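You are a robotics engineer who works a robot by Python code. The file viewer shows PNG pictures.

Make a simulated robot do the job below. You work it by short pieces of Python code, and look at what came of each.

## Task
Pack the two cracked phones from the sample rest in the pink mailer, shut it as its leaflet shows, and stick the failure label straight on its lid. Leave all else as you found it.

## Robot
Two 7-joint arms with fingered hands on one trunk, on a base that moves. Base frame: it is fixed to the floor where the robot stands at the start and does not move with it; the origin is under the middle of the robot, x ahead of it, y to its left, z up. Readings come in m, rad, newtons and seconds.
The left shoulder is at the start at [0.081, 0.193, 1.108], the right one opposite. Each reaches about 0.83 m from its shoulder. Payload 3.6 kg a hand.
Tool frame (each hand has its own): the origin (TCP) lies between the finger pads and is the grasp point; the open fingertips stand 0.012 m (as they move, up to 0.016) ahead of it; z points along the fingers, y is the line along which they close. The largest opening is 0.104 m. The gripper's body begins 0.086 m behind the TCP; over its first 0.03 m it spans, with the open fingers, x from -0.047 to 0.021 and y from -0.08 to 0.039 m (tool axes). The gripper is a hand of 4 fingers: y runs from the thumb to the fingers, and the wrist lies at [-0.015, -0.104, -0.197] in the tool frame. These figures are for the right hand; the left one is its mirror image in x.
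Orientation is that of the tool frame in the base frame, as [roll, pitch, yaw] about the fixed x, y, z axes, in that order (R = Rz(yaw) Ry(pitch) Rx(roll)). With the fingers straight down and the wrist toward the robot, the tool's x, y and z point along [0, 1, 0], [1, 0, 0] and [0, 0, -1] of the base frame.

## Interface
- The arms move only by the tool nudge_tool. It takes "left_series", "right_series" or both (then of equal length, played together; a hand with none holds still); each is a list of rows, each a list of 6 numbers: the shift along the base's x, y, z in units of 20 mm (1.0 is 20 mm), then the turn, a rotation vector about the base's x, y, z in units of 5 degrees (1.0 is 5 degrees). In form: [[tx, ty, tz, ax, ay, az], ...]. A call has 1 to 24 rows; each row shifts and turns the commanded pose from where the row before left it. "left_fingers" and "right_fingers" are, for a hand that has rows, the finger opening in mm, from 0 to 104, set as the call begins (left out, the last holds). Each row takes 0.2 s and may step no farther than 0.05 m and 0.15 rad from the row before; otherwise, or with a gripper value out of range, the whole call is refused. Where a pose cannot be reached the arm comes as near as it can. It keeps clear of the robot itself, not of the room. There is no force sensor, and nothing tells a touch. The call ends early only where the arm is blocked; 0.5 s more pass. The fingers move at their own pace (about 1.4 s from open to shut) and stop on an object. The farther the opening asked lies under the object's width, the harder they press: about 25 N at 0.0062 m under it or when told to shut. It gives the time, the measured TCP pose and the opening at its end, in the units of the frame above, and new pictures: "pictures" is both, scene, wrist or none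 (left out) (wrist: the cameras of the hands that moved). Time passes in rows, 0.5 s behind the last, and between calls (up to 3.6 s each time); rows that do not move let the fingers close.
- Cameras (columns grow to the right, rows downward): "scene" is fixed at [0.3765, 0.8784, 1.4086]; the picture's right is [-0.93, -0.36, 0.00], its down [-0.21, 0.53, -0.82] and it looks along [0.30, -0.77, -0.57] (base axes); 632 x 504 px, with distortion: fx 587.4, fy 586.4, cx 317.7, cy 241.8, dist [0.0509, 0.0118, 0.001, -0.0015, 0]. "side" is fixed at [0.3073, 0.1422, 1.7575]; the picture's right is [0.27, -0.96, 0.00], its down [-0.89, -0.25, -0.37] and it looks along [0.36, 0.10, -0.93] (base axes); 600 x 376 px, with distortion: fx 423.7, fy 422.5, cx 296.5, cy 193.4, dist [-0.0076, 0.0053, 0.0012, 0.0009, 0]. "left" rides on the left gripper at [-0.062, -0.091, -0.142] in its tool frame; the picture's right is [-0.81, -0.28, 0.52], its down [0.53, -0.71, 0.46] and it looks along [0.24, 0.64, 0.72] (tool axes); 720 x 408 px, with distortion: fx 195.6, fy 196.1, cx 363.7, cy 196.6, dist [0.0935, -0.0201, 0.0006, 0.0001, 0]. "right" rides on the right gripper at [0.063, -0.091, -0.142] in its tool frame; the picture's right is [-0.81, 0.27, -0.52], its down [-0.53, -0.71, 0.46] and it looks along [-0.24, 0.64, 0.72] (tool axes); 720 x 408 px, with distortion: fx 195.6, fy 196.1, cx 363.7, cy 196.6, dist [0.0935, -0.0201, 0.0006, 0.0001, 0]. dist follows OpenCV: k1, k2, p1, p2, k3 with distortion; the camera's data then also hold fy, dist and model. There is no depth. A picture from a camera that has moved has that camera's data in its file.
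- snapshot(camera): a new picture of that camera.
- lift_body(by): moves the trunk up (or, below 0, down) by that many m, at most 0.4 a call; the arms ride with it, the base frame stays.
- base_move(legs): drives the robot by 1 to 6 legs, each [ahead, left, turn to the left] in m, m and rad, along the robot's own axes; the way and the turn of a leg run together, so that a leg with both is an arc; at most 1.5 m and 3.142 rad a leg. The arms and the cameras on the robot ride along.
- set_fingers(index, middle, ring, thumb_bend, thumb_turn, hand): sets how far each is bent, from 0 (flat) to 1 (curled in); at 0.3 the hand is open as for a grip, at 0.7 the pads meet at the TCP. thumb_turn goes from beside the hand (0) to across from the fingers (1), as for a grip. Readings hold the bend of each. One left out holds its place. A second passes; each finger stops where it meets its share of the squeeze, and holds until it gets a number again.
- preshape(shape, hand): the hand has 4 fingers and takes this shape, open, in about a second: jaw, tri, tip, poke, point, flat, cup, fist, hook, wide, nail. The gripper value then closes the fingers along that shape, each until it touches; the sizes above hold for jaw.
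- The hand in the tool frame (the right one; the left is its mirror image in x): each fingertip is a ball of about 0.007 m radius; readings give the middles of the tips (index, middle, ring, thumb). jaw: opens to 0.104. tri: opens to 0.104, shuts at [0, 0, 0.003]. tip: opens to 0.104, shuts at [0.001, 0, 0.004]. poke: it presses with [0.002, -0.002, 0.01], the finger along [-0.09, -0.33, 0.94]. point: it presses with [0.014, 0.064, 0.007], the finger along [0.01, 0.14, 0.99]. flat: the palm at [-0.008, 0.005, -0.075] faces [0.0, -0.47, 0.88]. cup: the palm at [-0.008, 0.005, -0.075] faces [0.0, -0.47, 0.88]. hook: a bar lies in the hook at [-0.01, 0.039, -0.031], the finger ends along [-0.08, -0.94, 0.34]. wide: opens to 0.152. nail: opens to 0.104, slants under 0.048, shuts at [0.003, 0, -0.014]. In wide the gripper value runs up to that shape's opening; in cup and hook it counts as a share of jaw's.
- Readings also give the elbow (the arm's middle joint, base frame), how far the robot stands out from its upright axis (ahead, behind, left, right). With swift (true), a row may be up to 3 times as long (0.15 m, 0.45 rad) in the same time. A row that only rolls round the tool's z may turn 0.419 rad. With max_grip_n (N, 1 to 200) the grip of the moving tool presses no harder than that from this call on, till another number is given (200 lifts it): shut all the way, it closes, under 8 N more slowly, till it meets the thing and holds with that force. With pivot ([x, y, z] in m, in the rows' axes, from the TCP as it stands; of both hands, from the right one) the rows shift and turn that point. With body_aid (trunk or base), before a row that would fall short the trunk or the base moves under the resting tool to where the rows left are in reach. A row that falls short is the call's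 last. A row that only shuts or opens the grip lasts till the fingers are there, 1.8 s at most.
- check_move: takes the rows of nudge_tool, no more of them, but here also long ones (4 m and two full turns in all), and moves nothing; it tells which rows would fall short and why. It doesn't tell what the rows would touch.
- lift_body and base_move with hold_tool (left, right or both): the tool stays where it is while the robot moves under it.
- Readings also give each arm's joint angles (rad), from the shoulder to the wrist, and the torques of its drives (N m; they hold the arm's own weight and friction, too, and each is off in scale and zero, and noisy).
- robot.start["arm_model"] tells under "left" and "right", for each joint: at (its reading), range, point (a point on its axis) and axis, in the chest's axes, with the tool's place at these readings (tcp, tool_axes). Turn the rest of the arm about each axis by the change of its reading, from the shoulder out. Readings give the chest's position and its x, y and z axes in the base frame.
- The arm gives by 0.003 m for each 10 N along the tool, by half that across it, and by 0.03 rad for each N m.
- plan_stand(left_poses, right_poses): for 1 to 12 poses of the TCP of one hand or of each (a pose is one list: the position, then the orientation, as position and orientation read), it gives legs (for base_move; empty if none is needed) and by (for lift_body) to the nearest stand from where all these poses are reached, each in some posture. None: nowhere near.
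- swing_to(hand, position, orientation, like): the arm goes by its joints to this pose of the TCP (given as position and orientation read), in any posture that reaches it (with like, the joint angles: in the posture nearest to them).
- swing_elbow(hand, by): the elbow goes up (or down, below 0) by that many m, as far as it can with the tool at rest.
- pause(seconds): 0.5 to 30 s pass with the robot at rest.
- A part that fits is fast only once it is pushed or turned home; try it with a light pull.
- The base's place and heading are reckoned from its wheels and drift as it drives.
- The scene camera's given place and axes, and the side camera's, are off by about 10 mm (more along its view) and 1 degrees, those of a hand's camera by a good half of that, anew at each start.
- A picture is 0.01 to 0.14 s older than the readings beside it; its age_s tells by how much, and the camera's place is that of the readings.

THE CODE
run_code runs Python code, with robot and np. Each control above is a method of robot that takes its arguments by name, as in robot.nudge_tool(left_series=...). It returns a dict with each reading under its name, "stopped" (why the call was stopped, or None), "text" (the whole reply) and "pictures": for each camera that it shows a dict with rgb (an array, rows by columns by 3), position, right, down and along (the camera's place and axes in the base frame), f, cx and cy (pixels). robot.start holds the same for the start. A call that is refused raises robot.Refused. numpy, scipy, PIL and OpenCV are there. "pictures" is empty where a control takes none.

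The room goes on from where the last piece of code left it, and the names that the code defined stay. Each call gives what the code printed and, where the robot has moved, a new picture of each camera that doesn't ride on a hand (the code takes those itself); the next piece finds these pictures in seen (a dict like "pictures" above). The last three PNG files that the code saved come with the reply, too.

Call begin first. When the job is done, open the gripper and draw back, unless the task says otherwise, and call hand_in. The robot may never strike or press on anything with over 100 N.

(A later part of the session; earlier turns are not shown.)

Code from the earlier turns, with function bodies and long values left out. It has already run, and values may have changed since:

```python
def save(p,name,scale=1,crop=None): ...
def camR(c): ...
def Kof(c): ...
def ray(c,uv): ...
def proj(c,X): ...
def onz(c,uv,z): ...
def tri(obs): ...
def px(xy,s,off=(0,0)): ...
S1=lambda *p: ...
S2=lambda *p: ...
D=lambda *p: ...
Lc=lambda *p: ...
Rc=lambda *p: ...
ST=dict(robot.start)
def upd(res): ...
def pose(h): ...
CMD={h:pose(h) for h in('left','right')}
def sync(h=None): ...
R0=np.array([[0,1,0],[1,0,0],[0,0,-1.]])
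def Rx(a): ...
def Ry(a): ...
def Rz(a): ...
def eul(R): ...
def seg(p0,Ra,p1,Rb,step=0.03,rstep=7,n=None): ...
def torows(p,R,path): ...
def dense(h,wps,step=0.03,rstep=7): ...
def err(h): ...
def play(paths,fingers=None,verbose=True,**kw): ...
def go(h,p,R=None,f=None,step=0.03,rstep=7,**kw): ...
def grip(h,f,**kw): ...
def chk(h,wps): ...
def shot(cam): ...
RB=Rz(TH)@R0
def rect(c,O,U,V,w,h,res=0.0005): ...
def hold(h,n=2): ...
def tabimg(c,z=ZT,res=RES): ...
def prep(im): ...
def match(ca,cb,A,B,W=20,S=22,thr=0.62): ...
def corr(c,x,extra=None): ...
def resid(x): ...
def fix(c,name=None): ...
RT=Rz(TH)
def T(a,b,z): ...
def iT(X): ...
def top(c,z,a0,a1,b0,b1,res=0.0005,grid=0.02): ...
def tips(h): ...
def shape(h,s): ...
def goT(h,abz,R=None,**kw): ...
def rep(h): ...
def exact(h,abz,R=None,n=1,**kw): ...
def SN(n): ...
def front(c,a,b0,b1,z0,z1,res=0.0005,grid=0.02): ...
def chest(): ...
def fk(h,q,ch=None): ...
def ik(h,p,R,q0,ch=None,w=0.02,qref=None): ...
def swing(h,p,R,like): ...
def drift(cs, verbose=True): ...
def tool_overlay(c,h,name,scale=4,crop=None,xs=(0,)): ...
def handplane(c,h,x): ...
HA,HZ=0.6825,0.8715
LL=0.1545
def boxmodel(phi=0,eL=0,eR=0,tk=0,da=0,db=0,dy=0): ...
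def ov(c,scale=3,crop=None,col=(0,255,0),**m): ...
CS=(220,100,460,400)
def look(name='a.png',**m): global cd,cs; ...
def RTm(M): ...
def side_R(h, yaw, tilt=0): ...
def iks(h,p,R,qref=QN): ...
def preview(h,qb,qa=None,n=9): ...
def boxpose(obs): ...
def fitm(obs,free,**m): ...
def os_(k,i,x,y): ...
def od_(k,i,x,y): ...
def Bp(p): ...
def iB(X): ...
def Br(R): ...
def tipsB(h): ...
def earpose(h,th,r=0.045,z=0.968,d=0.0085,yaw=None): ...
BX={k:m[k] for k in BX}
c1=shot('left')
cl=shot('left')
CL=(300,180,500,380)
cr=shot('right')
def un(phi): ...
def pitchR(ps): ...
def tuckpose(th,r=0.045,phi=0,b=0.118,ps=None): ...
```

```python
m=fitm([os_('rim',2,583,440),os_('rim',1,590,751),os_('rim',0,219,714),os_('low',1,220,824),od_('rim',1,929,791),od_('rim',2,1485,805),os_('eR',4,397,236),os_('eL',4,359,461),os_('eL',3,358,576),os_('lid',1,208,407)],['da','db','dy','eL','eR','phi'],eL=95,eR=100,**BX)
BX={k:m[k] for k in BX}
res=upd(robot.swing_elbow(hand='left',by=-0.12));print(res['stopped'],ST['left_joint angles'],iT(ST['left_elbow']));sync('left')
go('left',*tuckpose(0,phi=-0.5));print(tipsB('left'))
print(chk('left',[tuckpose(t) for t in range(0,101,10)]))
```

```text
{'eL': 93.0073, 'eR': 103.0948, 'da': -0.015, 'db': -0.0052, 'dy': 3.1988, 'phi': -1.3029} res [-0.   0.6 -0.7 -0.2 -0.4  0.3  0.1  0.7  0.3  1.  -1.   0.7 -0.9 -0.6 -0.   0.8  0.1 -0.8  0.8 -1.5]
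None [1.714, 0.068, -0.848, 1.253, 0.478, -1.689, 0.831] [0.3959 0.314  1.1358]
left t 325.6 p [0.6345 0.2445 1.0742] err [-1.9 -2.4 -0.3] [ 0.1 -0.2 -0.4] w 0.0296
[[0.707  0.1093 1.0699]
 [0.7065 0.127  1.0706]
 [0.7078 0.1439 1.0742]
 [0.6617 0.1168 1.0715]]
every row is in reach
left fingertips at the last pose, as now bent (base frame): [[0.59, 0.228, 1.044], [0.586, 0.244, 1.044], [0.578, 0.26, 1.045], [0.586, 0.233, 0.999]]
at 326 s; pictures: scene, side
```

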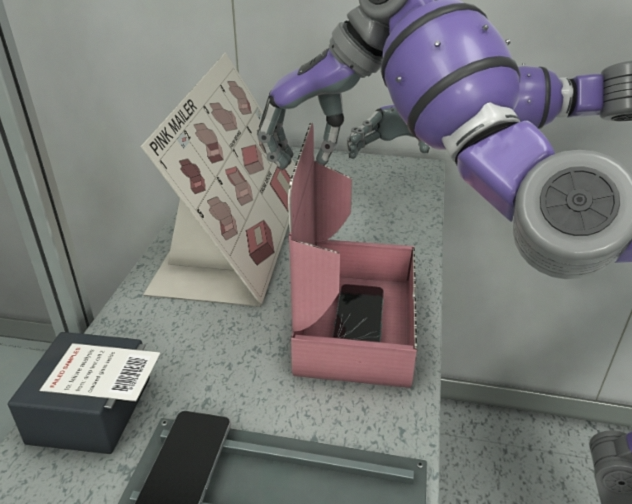

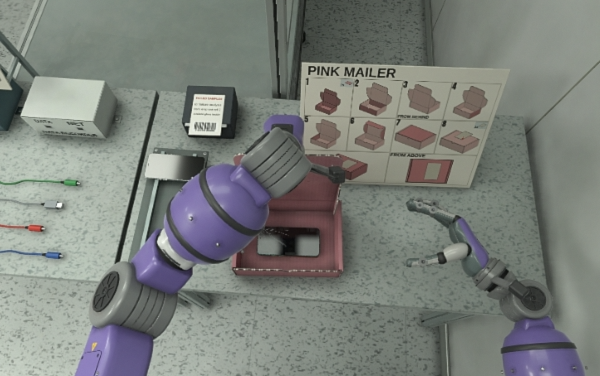

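```python
grip('left',0,max_grip_n=16);hold('left',2);print(tipsB('left'))
play({'left':[tuckpose(t,phi=np.interp(t,[0,10,30],[0,1,-1])) for t in np.arange(2.5,41,2.5)]});print(tipsB('left'),iT(ST['left_elbow']))
look(eL=95,eR=102,tk=40,phi=-1,**BX);cr=shot('right');save(ov(cr,3,(180,130,480,400),eL=95,eR=102,tk=40,phi=-1,**BX),'b.png')
```

```text
left t 329.5 p [0.6342 0.2444 1.0744] err [-2.2 -2.5 -0.1] [ 0.3 -0.2 -0.3] w 0.0003
[[0.6906 0.1106 1.0703]
 [0.6905 0.1261 1.0698]
 [0.6912 0.1439 1.0736]
 [0.6773 0.1164 1.0707]]
left t 333.9 p [0.6043 0.2392 1.07  ] err [-2.6 -0.1  4.4] [ 0.4 -0.2 -0.5] w 0.0003
[[0.6624 0.1129 1.0727]
 [0.6627 0.128  1.0704]
 [0.6615 0.1462 1.0753]
 [0.6519 0.1184 1.0639]] [0.3536 0.3836 1.0515]
at 336 s; pictures: scene, side, a.png, b.png
```

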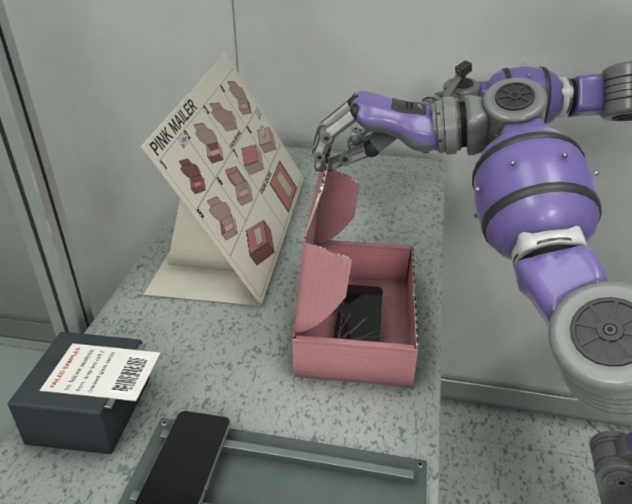

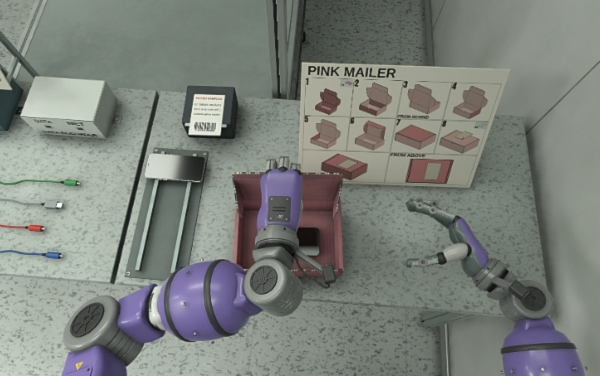

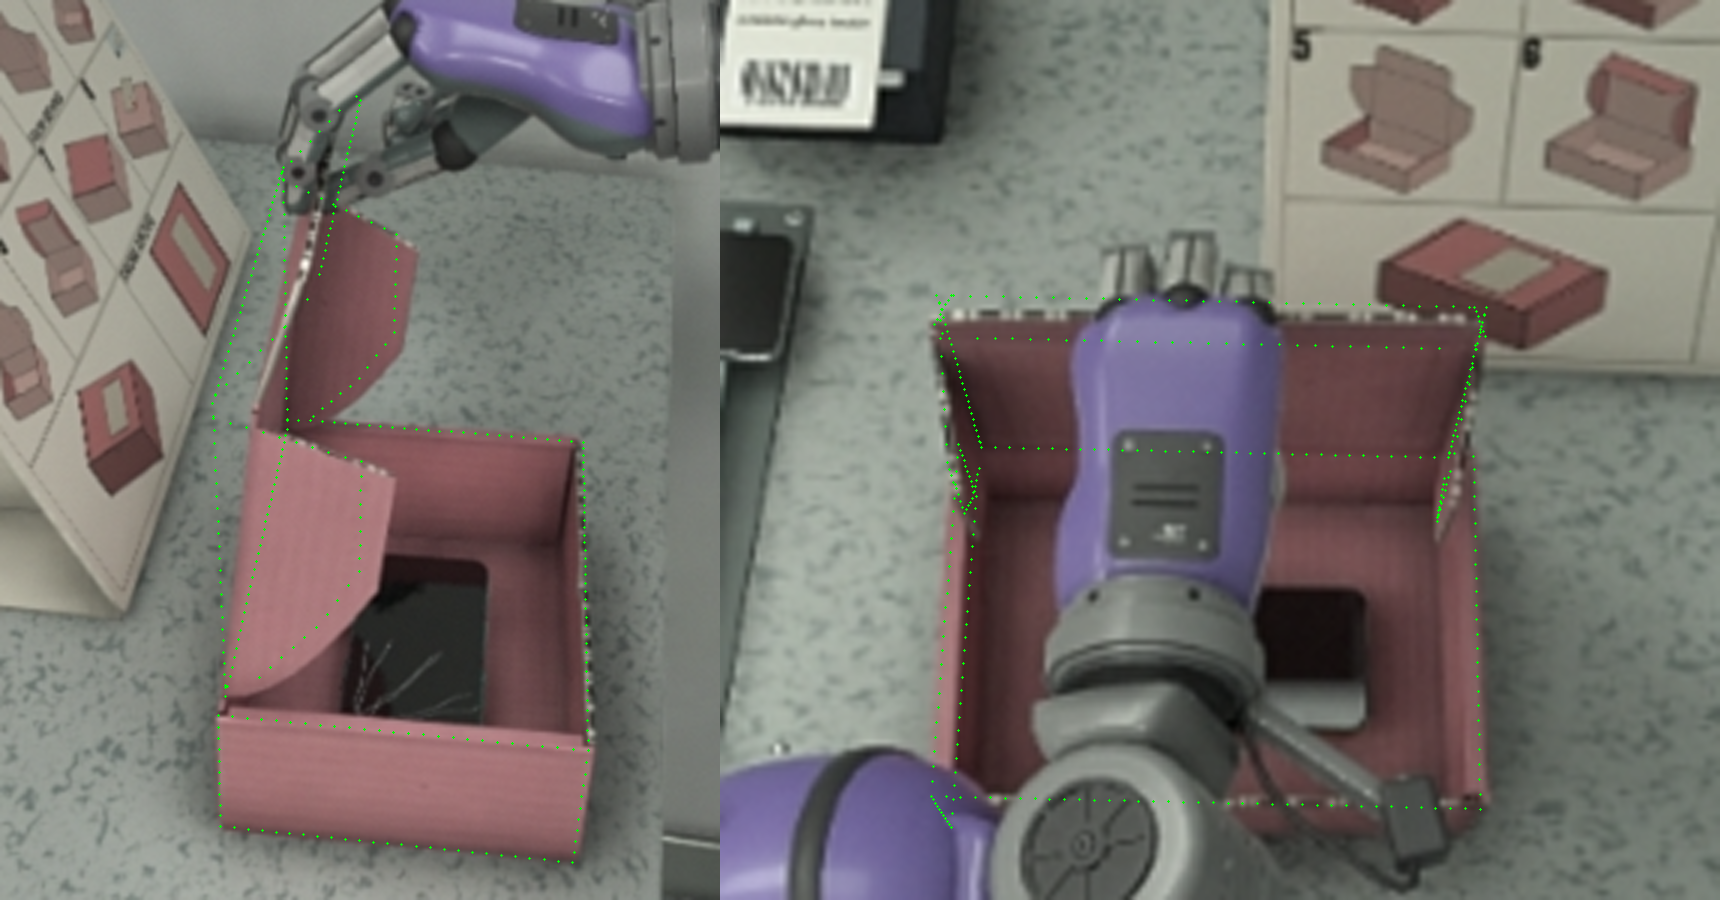

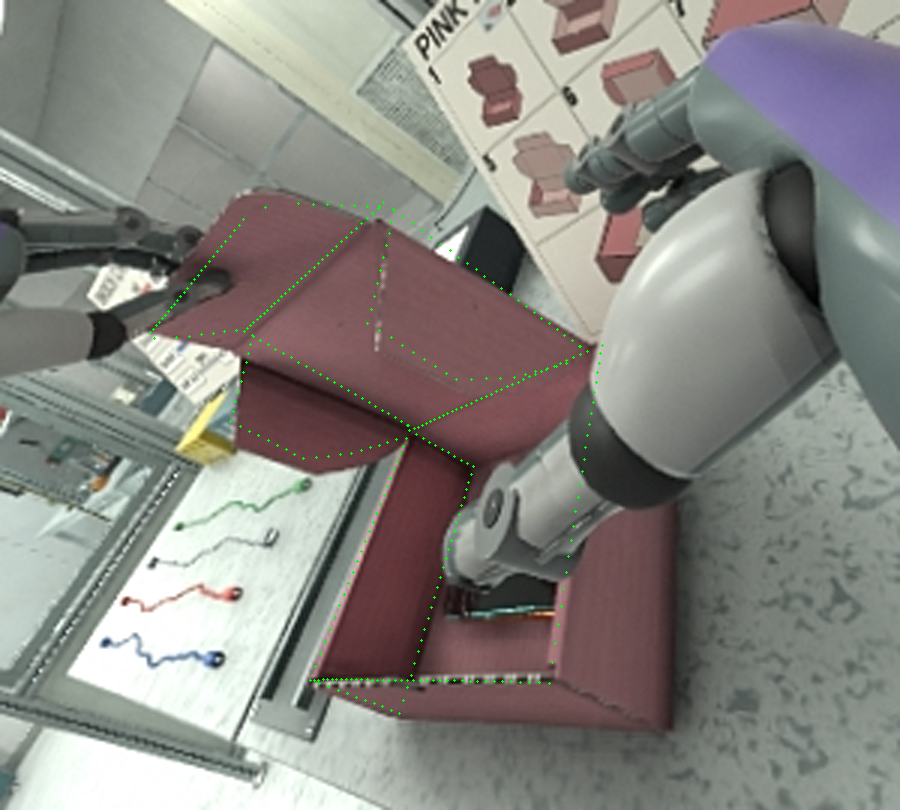

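```python
print(ST['left_joint torques'])
go('left',CMD['left'][0]+T(-0.003,0,-0.009),step=0.0015);print(tipsB('left'),ST['left_joint torques'])
look(eL=95,eR=102,tk=40,phi=0,**BX);cr=shot('right');save(ov(cr,3,(180,130,480,400),eL=95,eR=102,tk=40,phi=0,**BX),'b.png')
```

```text
[12.26, -1.51, 3.4, 2.33, 0.27, 0.43, 0.3]
left t 339.2 p [0.5993 0.2376 1.0677] err [-4.6 -1.1 11.1] [ 0.4 -1.1 -0.6] w 0.0003
[[0.6571 0.1126 1.0705]
 [0.6567 0.1302 1.0699]
 [0.6557 0.145  1.0725]
 [0.6464 0.1179 1.062 ]] [6.51, 0.25, 0.79, -0.2, 2.12, -0.4, 0.17]
at 341 s; pictures: scene, side, a.png, b.png
```

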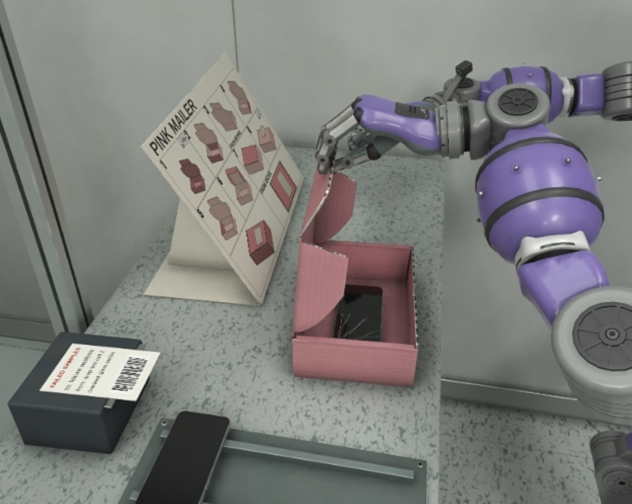

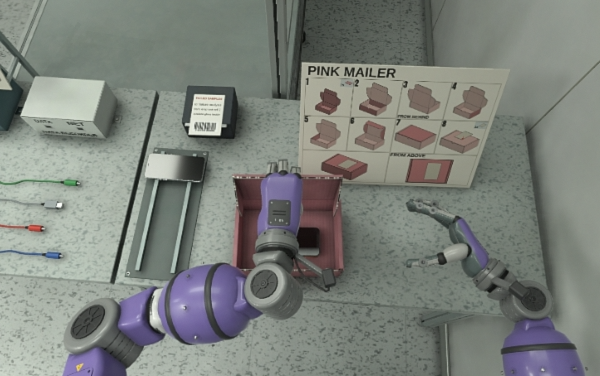

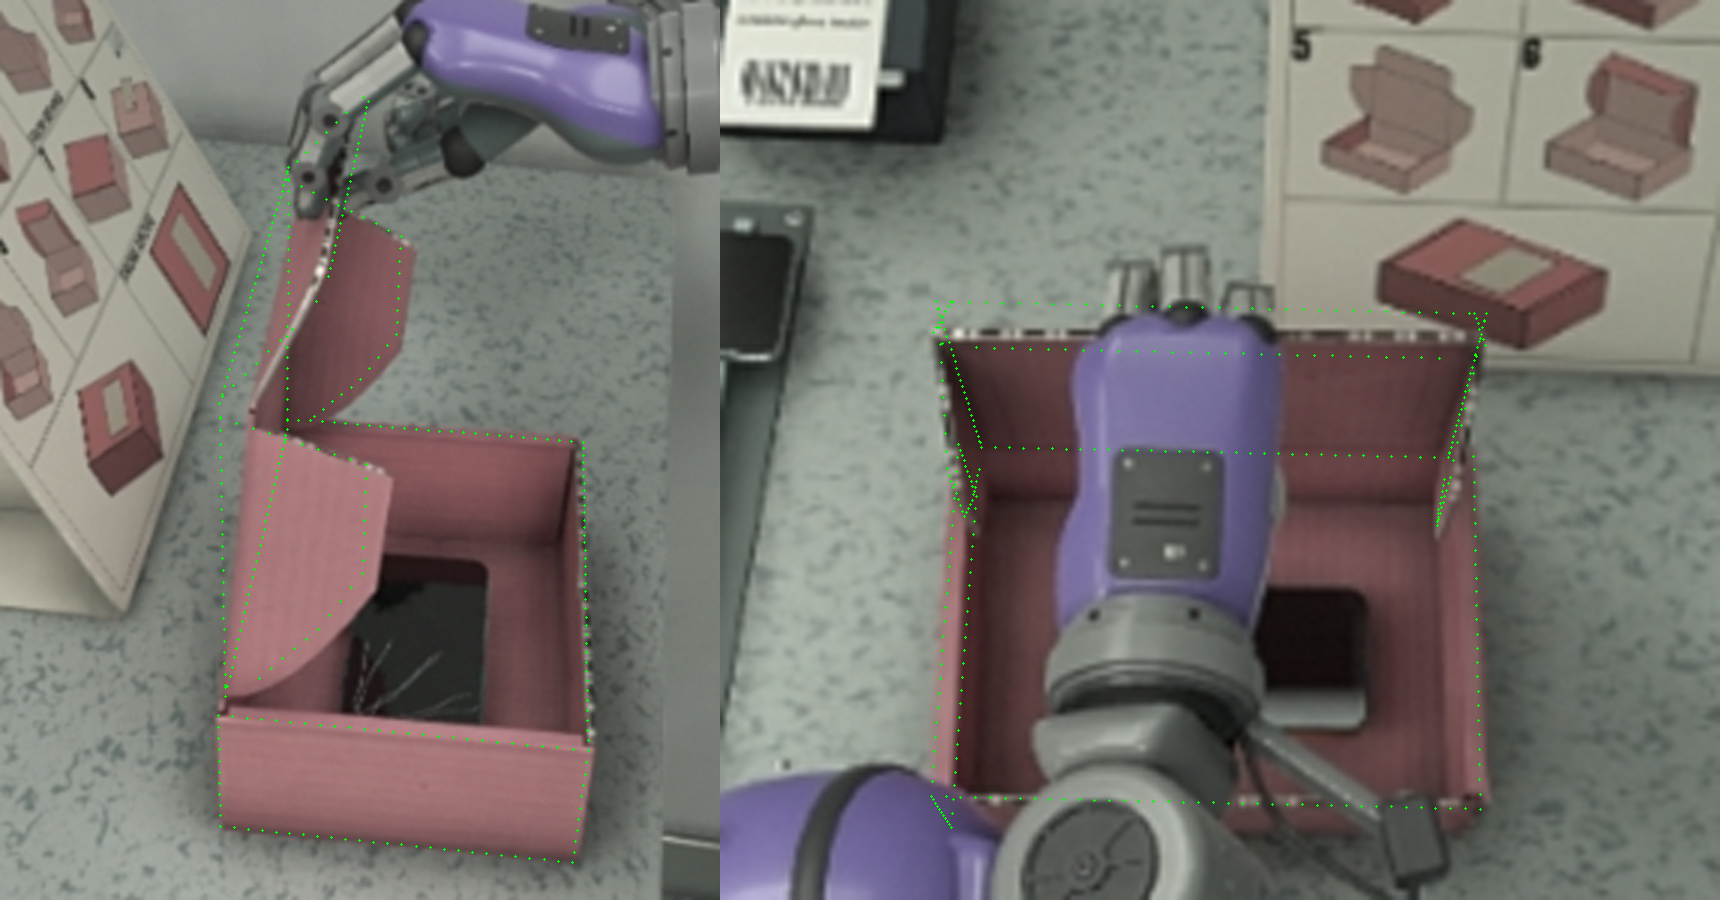

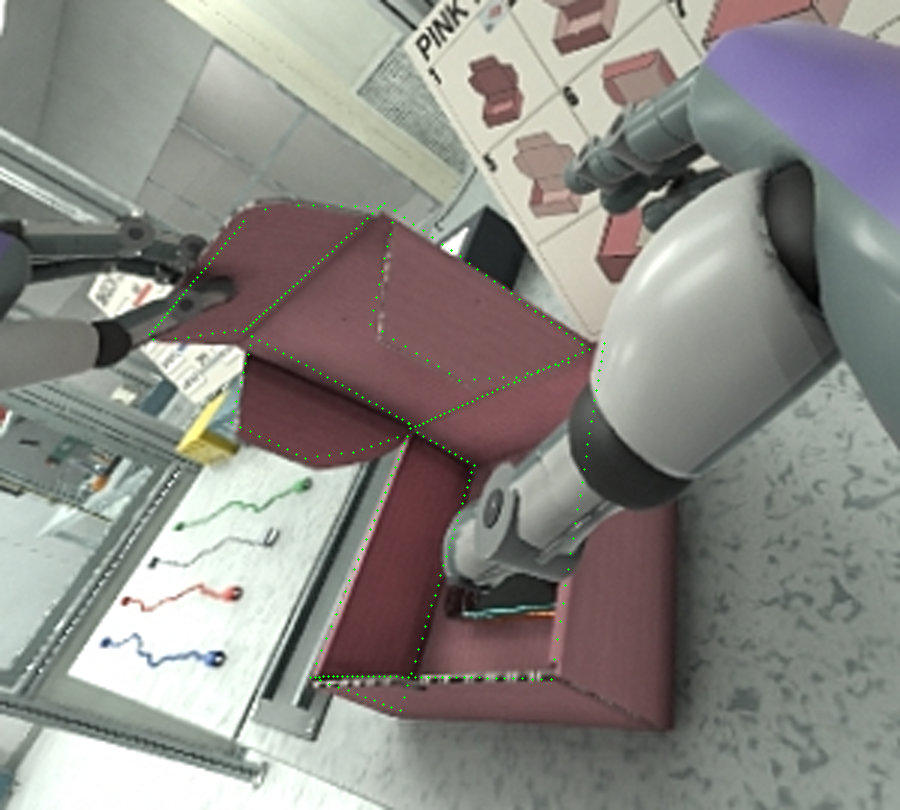

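```python
play({'left':dense('left',[tuckpose(56,phi=0,ps=48)],step=0.002,rstep=2)+[tuckpose(t,phi=0,ps=t-8) for t in np.arange(58,69,2.)]});print(tipsB('left'),ST['left_joint torques'],iT(ST['left_elbow']))
look(eL=95,eR=102,tk=65,phi=0,**BX);cr=shot('right');save(ov(cr,3,(180,130,480,400),eL=95,eR=102,tk=65,phi=0,**BX),'b.png')
```

```text
left t 345.5 p [0.5858 0.2314 1.0512] err [-4.1 -3.5  4. ] [ 0.4 -0.1 -0.2] w 0.0003
[[0.6391 0.1094 1.0549]
 [0.6404 0.1294 1.0553]
 [0.6371 0.1437 1.0569]
 [0.6339 0.116  1.0446]] [10.4, 0.11, 3.42, 1.79, 0.53, -0.13, 0.16] [0.3252 0.3962 1.0219]
at 347 s; pictures: scene, side, a.png, b.png
```

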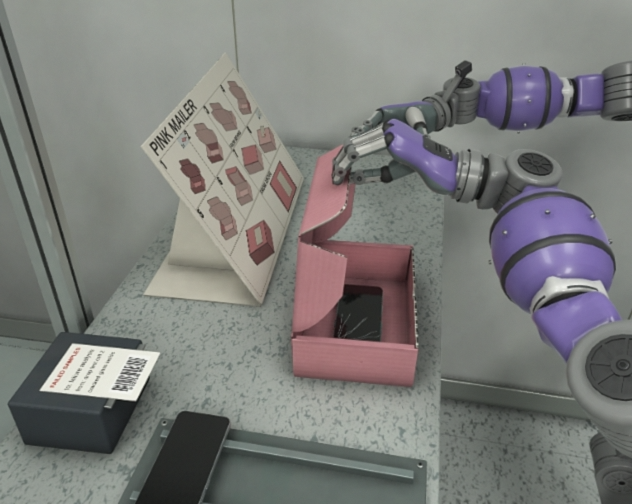

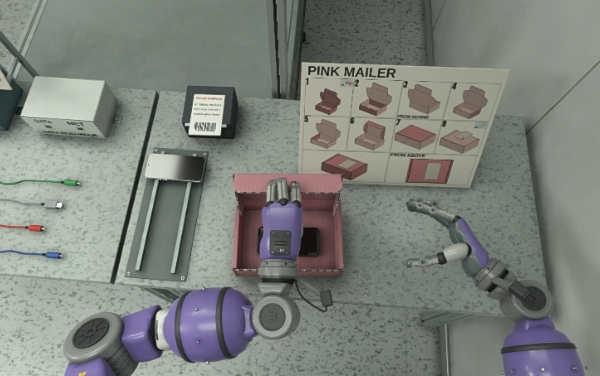

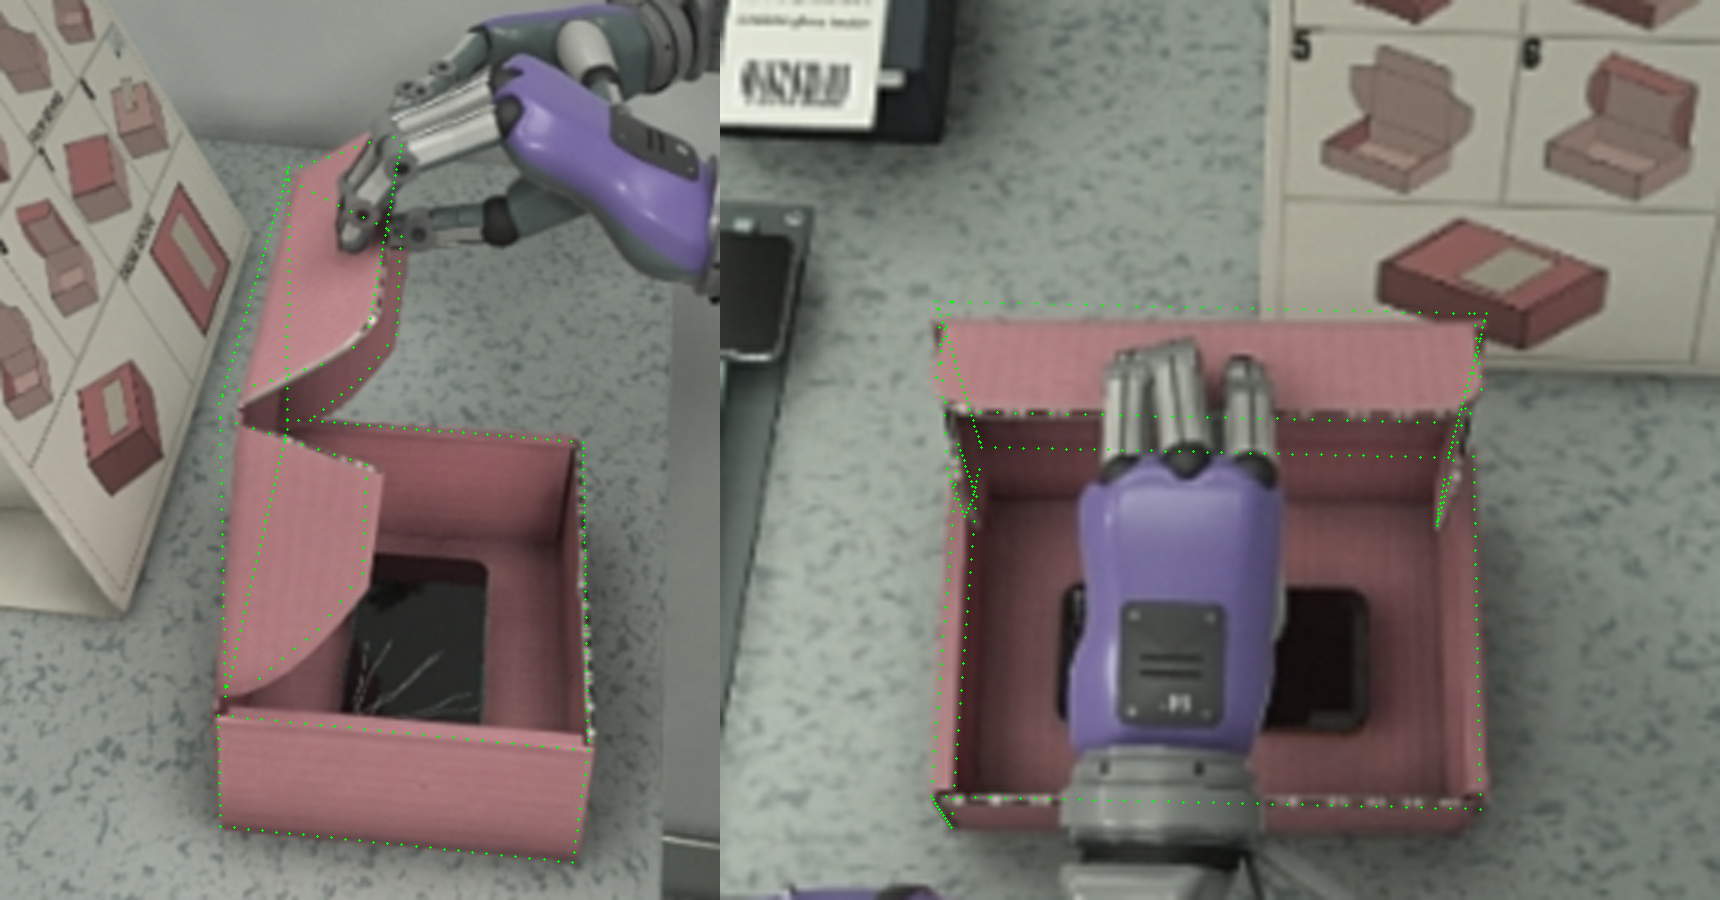

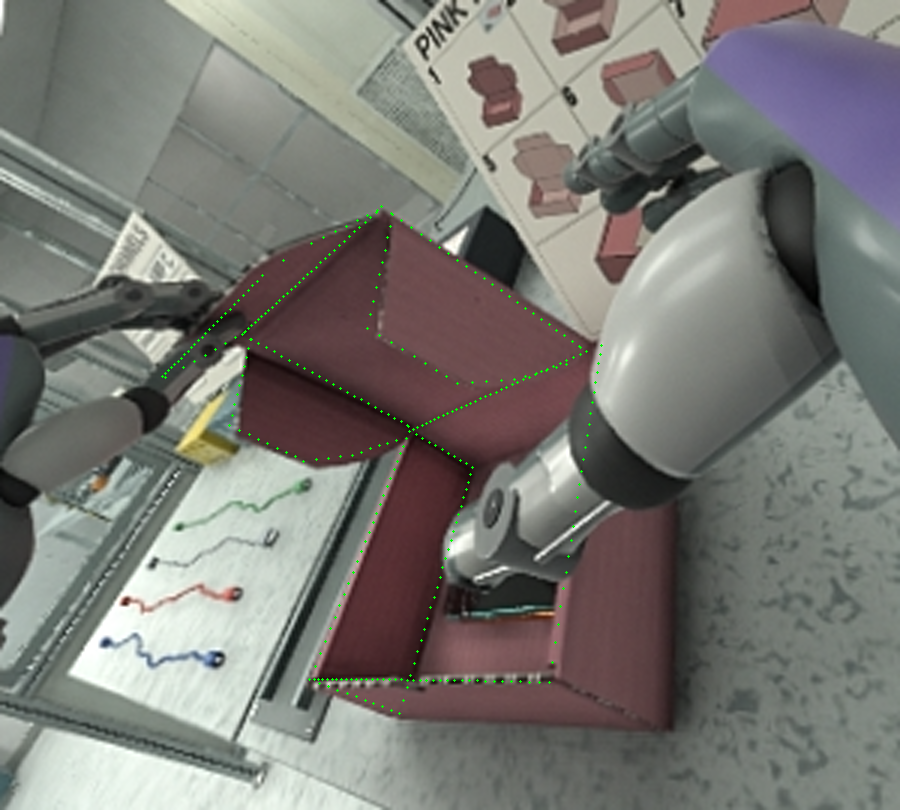

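```python
pa=lambda t:tuckpose(t,phi=-0.5,ps=np.interp(t,[68,105],[60,82]))
play({'left':[pa(t) for t in np.arange(71,106,2.5)]});print(tipsB('left'),ST['left_joint torques'],iT(ST['left_elbow']))
cs1=shot('scene');upd(robot.pause(seconds=2))
play({'left':[pa(t) for t in np.arange(101,67,-3)]});print(tipsB('left'))
grip('left',40,verbose=False)
look(eL=95,eR=102,tk=65,phi=0,**BX);save(ov(cs1,3,CS,eL=95,eR=102,tk=100,phi=0,**BX),'b.png')
```

```text
left t 352.4 p [0.5854 0.2324 1.0229] err [-2.4 -1.9  3.5] [ 0.6 -0.  -0.2] w 0.0003
[[0.6389 0.1124 1.0282]
 [0.6377 0.127  1.0288]
 [0.6347 0.1455 1.0296]
 [0.6371 0.1165 1.0154]] [11.42, -1.42, 3.47, 2.79, 0.12, -0.03, 0.11] [0.3076 0.3859 0.9977]
left t 357.7 p [0.5898 0.234  1.0477] err [-1.6 -1.3  0.1] [0.4 0.1 0.1] w 0.0003
[[0.6446 0.1112 1.052 ]
 [0.6436 0.128  1.0505]
 [0.6415 0.1459 1.0537]
 [0.6389 0.1169 1.0396]]
at 360 s; pictures: scene, side, a.png, b.png
```

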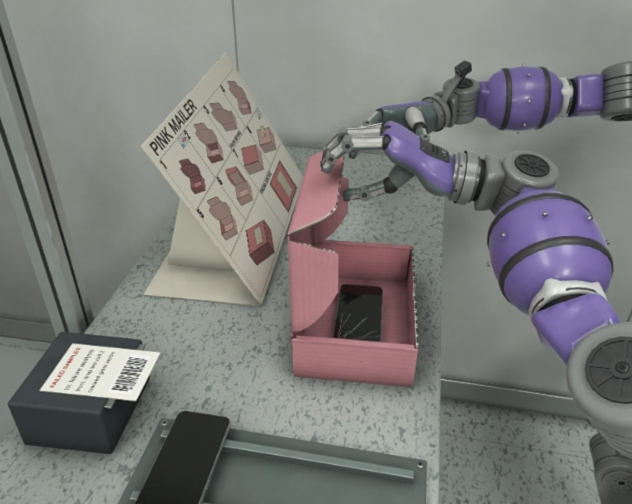

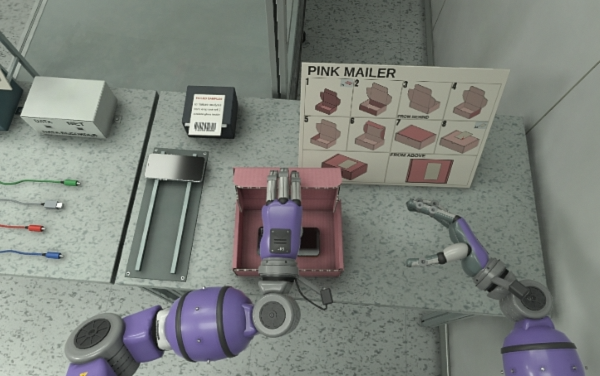

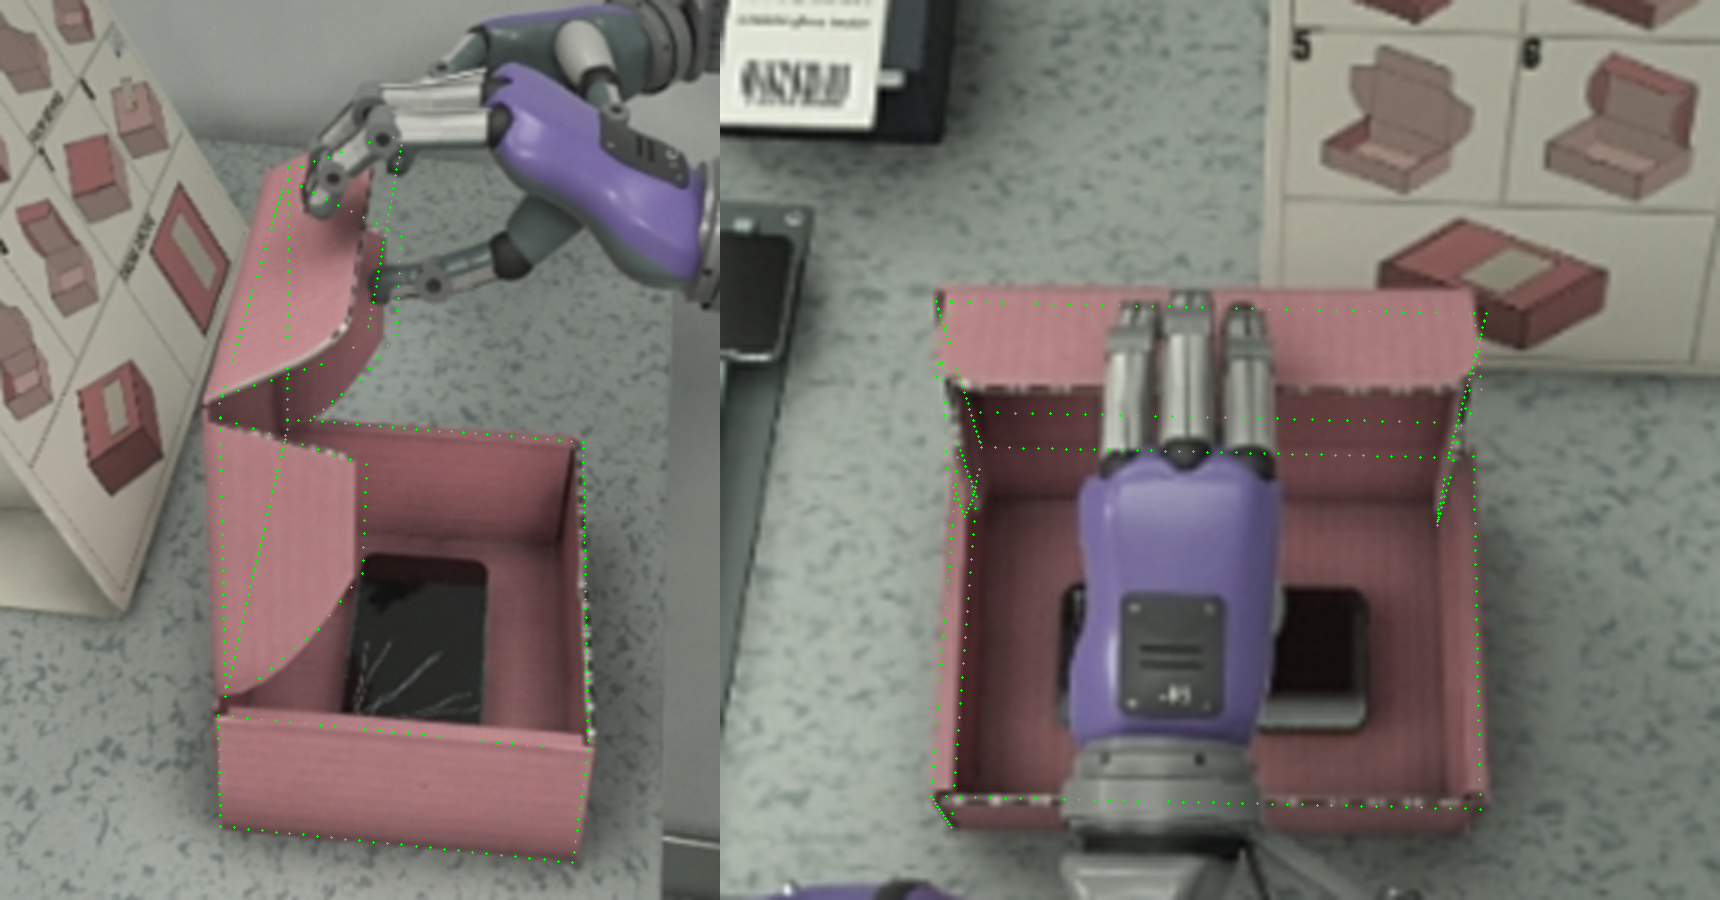

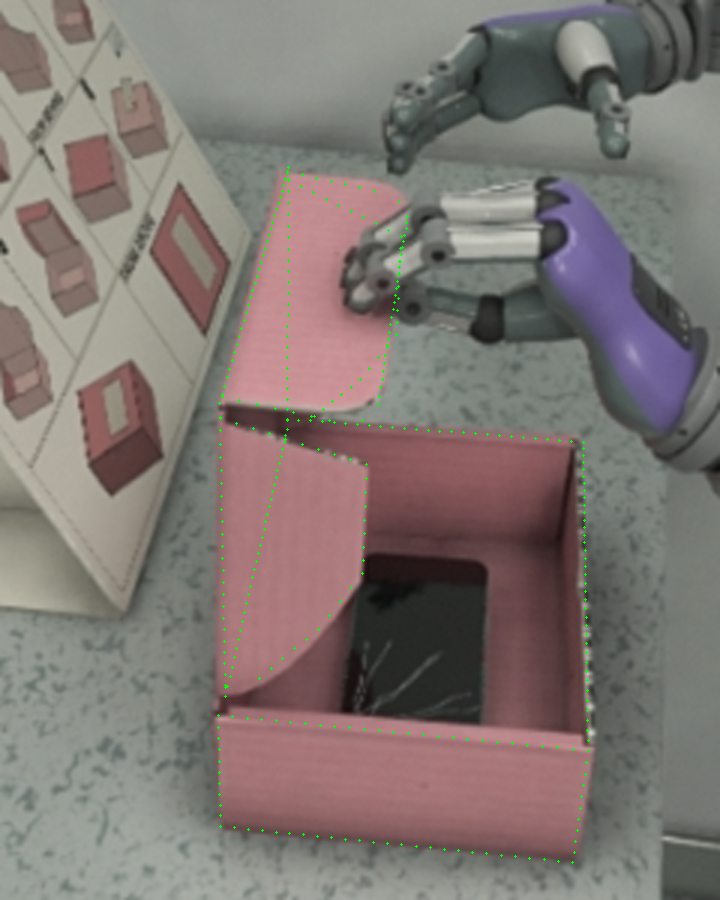

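```python
p,R=CMD['left']
wp=[(p-0.05*R[:,2],R),(Bp((0.58,0.12,1.10)),pitchR(30)),(Bp((0.60,0.12,1.09)),pitchR(0))]
print(chk('left',wp))
play({'left':dense('left',wp[:1],step=0.012)})
play({'left':dense('left',wp[1:],step=0.015,rstep=4)},{'left':104});print(tipsB('left'),ST['left_joint angles'],iT(ST['left_elbow']))
look(eL=95,eR=102,tk=65,phi=-2,**BX);cl=shot('left');save(ov(cl,2,eL=95,eR=102,tk=65,phi=-2,**BX),'b.png')
```

```text
every row is in reach
left fingertips at the last pose, as now bent (base frame): [[0.578, 0.226, 1.086], [0.573, 0.243, 1.086], [0.57, 0.258, 1.09], [0.522, 0.218, 1.087]]
left t 363.4 p [0.5485 0.223  1.0725] err [-1.  -1.4 -0.1] [ 0.3 -0.   0.1] w 0.0397
left t 367.0 p [0.5505 0.2252 1.0912] err [-0.9 -1.8  1.2] [ 0.4 -0.2 -0. ] w 0.1037
[[0.6564 0.1128 1.088 ]
 [0.6576 0.1293 1.0881]
 [0.6573 0.1462 1.0914]
 [0.5386 0.1182 1.0887]] [1.627, 0.131, -0.831, 1.696, 0.499, -1.981, 0.956] [0.3868 0.3329 1.1161]
at 369 s; pictures: scene, side, a.png, b.png
```

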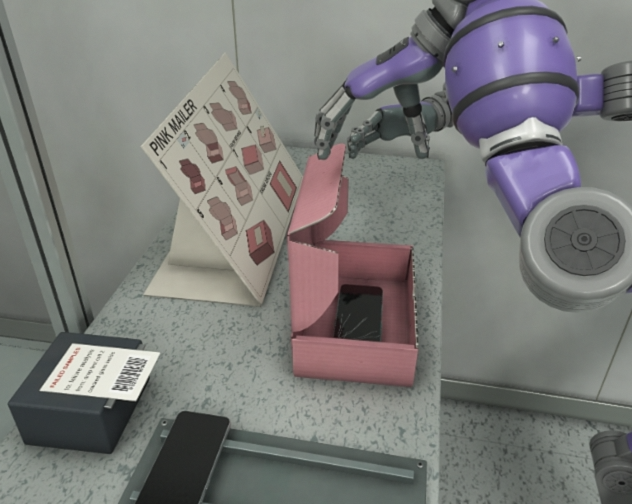

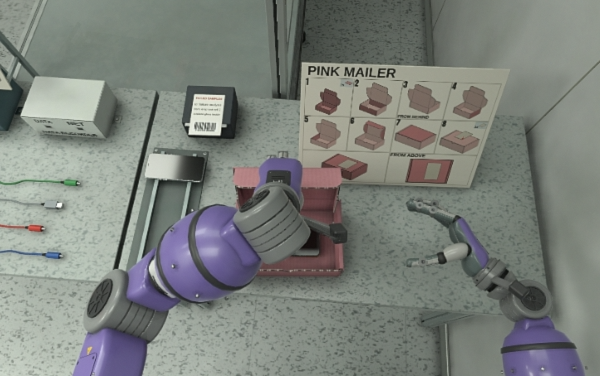

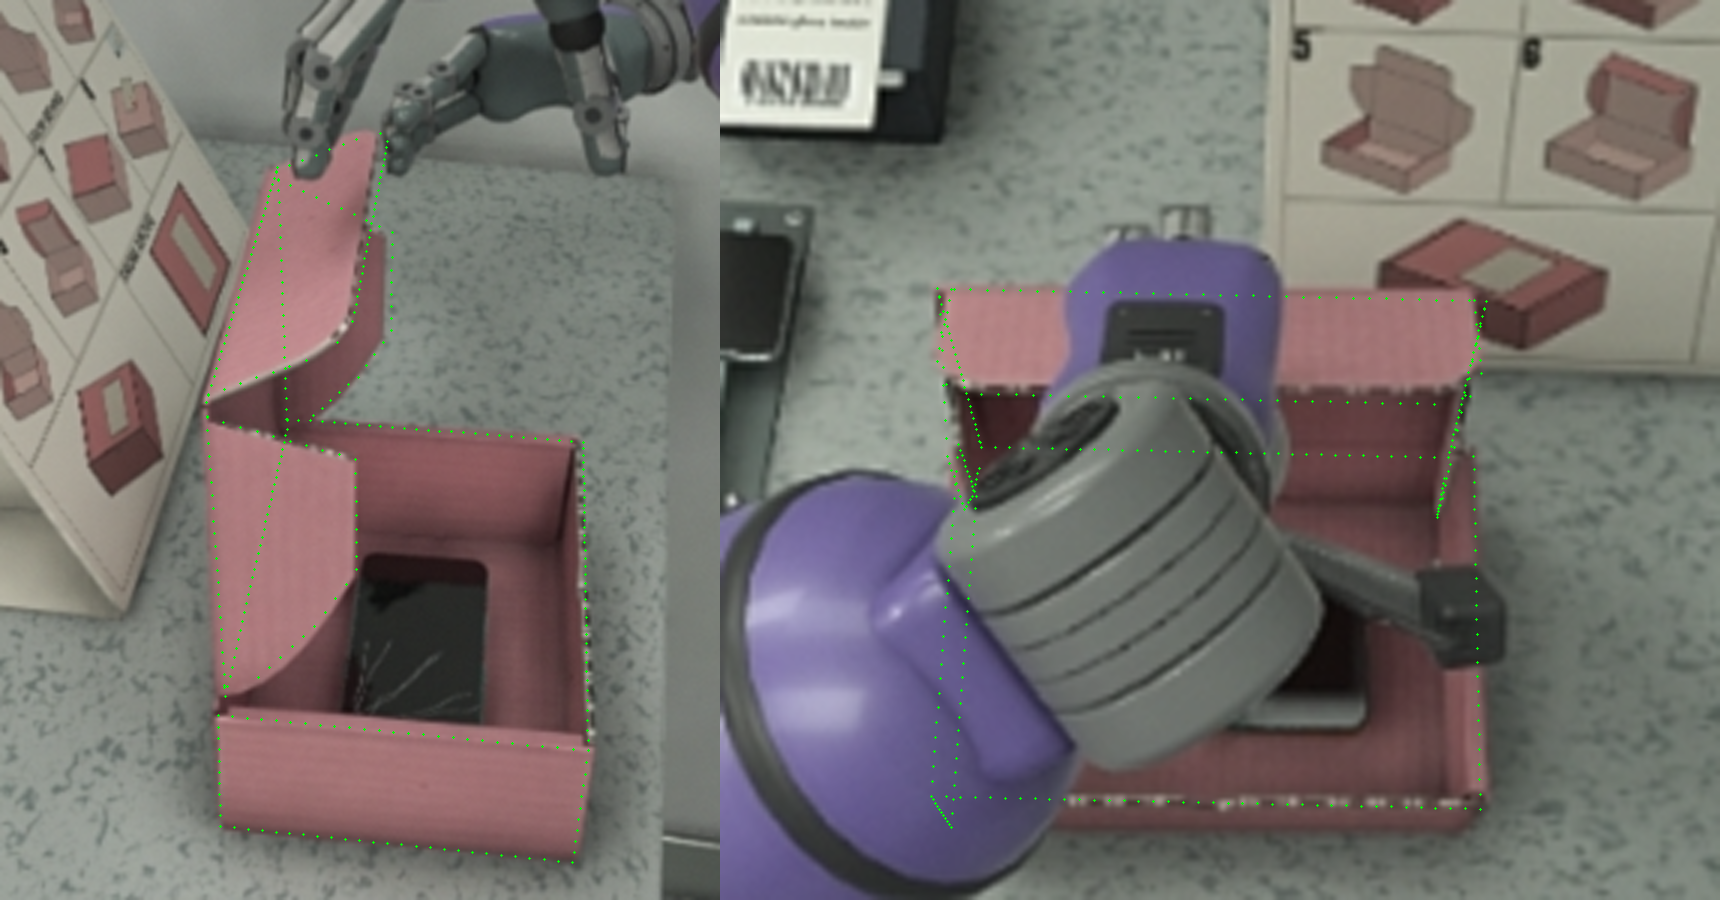

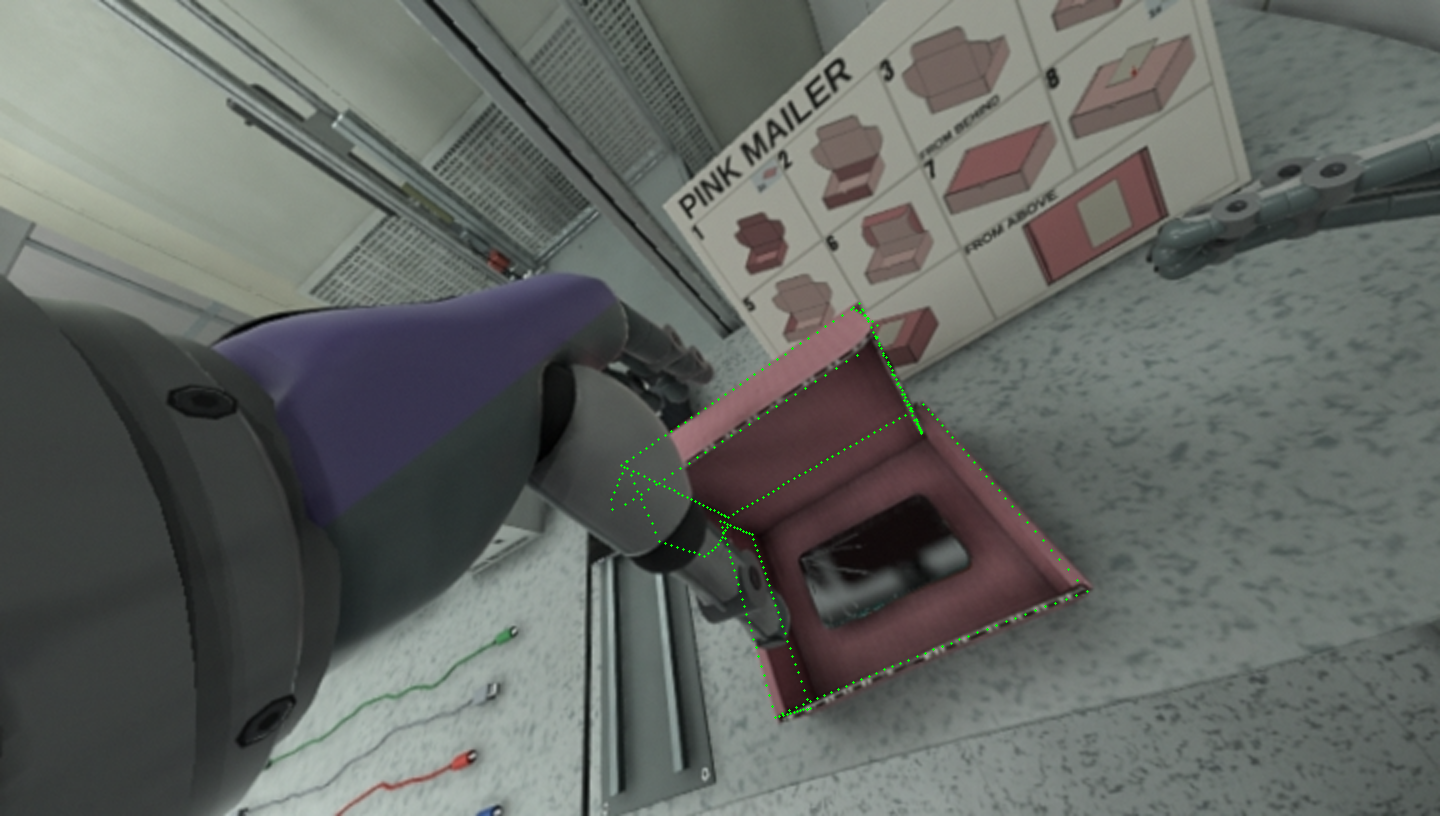

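```python
m=fitm([os_('rim',2,581,439),os_('rim',1,591,750),os_('rim',0,218,713),os_('low',1,221,826),od_('rim',2,1488,803),(cl,'rim',2,px((1092,589),2)),(cl,'rim',1,px((781,719),2)),os_('eR',4,386,233),os_('eL',4,355,460),os_('eL',3,356,576),os_('lid',1,203,407),od_('lid',1,935,289),od_('lid',2,1475,290)],['da','db','dy','eL','eR','phi'],eL=95,eR=100,**BX)
BX={k:m[k] for k in BX}
res=upd(robot.swing_elbow(hand='left',by=0.08));print(res['stopped'],ST['left_joint angles'],iT(ST['left_elbow']));sync('left')
BC=0.120
def lidpose(phi,h,ps,w=104,d=0.0085):
    u,n=un(phi);P=np.array([HA,BC,HZ])+h*u-d*n;R=pitchR(ps)
    return Bp(P)-R@[0,w/2000+0.007,0.004],R
hs=lambda f:np.interp(f,[0,50],[0.142,0.095]);pss=lambda f:np.interp(f,[0,15,40,58],[0,0,-10,-6])
for f in (0,10,20,30,40,45,50,55,58):
    p,R=lidpose(f,hs(f),pss(f));th=iB(p+R@[0,-0.059,0.002]);u,n=un(f);d,nn=un(f+65);C=np.array([HA,BC,HZ])+LL*u
    print(f,'thumb along/above tuck',round((th-C)@d,3),round(-(th-C)@nn,3),'crease in tool',(Bp(C)-p)@R,'tip in tool',(Bp(C+0.061*d)-p)@R)
def sqpose(phi,th,h=0.095,r=0.040):
    u,n=un(phi);d,nn=un(phi+th);H=np.array([HA,BC,HZ]);F=H+h*u-0.0085*n;Tm=H+LL*u+r*d-0.0085*nn
    v=F-Tm;ps=np.degrees(np.arctan2(v[2],v[0]));R=pitchR(ps)
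    return Bp((F+Tm)/2)-R@[0,0,0.0035],R,(np.linalg.norm(v)-0.015)*1000,ps
for f,t in((58,55),(58,65),(58,80),(58,95),(58,110),(72,110)):
    p,R,w,ps=sqpose(f,t);print(f,t,iB(p),round(w,1),round(ps,1))
wp=[(Bp((0.645,BC,1.09)),pitchR(0)),lidpose(-2,0.142,0,d=0.018)]+[lidpose(f,hs(f),pss(f)) for f in range(0,59,10)]+[sqpose(58,65)[:2],sqpose(58,110)[:2],sqpose(72,110)[:2],lidpose(76,0.095,0,58),lidpose(90,0.095,-6,58)]
print(chk('left',wp))
```

```text
{'eL': 90.6018, 'eR': 104.85, 'da': -0.0153, 'db': -0.0062, 'dy': 3.8743, 'phi': -2.8564} res [ 0.   0.2  0.3 -0.8  1.3  0.7  1.   0.1 -0.7  0.7 -1.6 -0.6 -1.5 -0.2 -0.5 -0.3 -0.3  0.9  0.4 -0.9  0.3 -1.5  0.4 -0.4  2.1  0.7]
None [1.918, 0.305, -1.218, 1.7, 0.876, -1.752, 1.246] [0.3923 0.3812 1.1944]
0 thumb along/above tuck 0.095 -0.056 crease in tool [ 0.      0.0505 -0.0085] tip in tool [ 0.     -0.0048 -0.0343]
10 thumb along/above tuck 0.098 -0.045 crease in tool [ 0.      0.0468 -0.0161] tip in tool [ 0.     -0.0121 -0.0319]
20 thumb along/above tuck 0.097 -0.029 crease in tool [-0.      0.0394 -0.0218] tip in tool [ 0.     -0.0215 -0.025 ]
30 thumb along/above tuck 0.091 -0.009 crease in tool [ 0.      0.0282 -0.0239] tip in tool [ 0.     -0.0317 -0.0123]
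40 thumb along/above tuck 0.077 0.01 crease in tool [-0.      0.0152 -0.0217] tip in tool [ 0.     -0.0401  0.0041]
45 thumb along/above tuck 0.071 0.013 crease in tool [ 0.      0.0097 -0.0214] tip in tool [-0.     -0.0437  0.008 ]
50 thumb along/above tuck 0.065 0.015 crease in tool [-0.      0.0041 -0.0205] tip in tool [-0.     -0.0472  0.0125]
55 thumb along/above tuck 0.061 0.022 crease in tool [-0.      0.0026 -0.0168] tip in tool [-0.     -0.0463  0.0197]
58 thumb along/above tuck 0.058 0.025 crease in tool [ 0.      0.0018 -0.0144] tip in tool [ 0.     -0.0456  0.0239]
58 55 [0.5595 0.12   0.9408] 81.5 -9.9
58 65 [0.5602 0.12   0.9374] 78.6 -5.9
58 80 [0.5624 0.12   0.9327] 73.0 -0.2
58 95 [0.5658 0.12   0.9288] 66.0 5.3
58 110 [0.57  0.12  0.926] 57.8 10.3
72 110 [0.5602 0.12   0.8971] 57.8 24.3
every row is in reach
left fingertips at the last pose, as now bent (base frame): [[0.561, 0.222, 0.878], [0.558, 0.239, 0.877], [0.554, 0.256, 0.88], [0.446, 0.198, 0.891]]
at 372 s; pictures: scene, side
```

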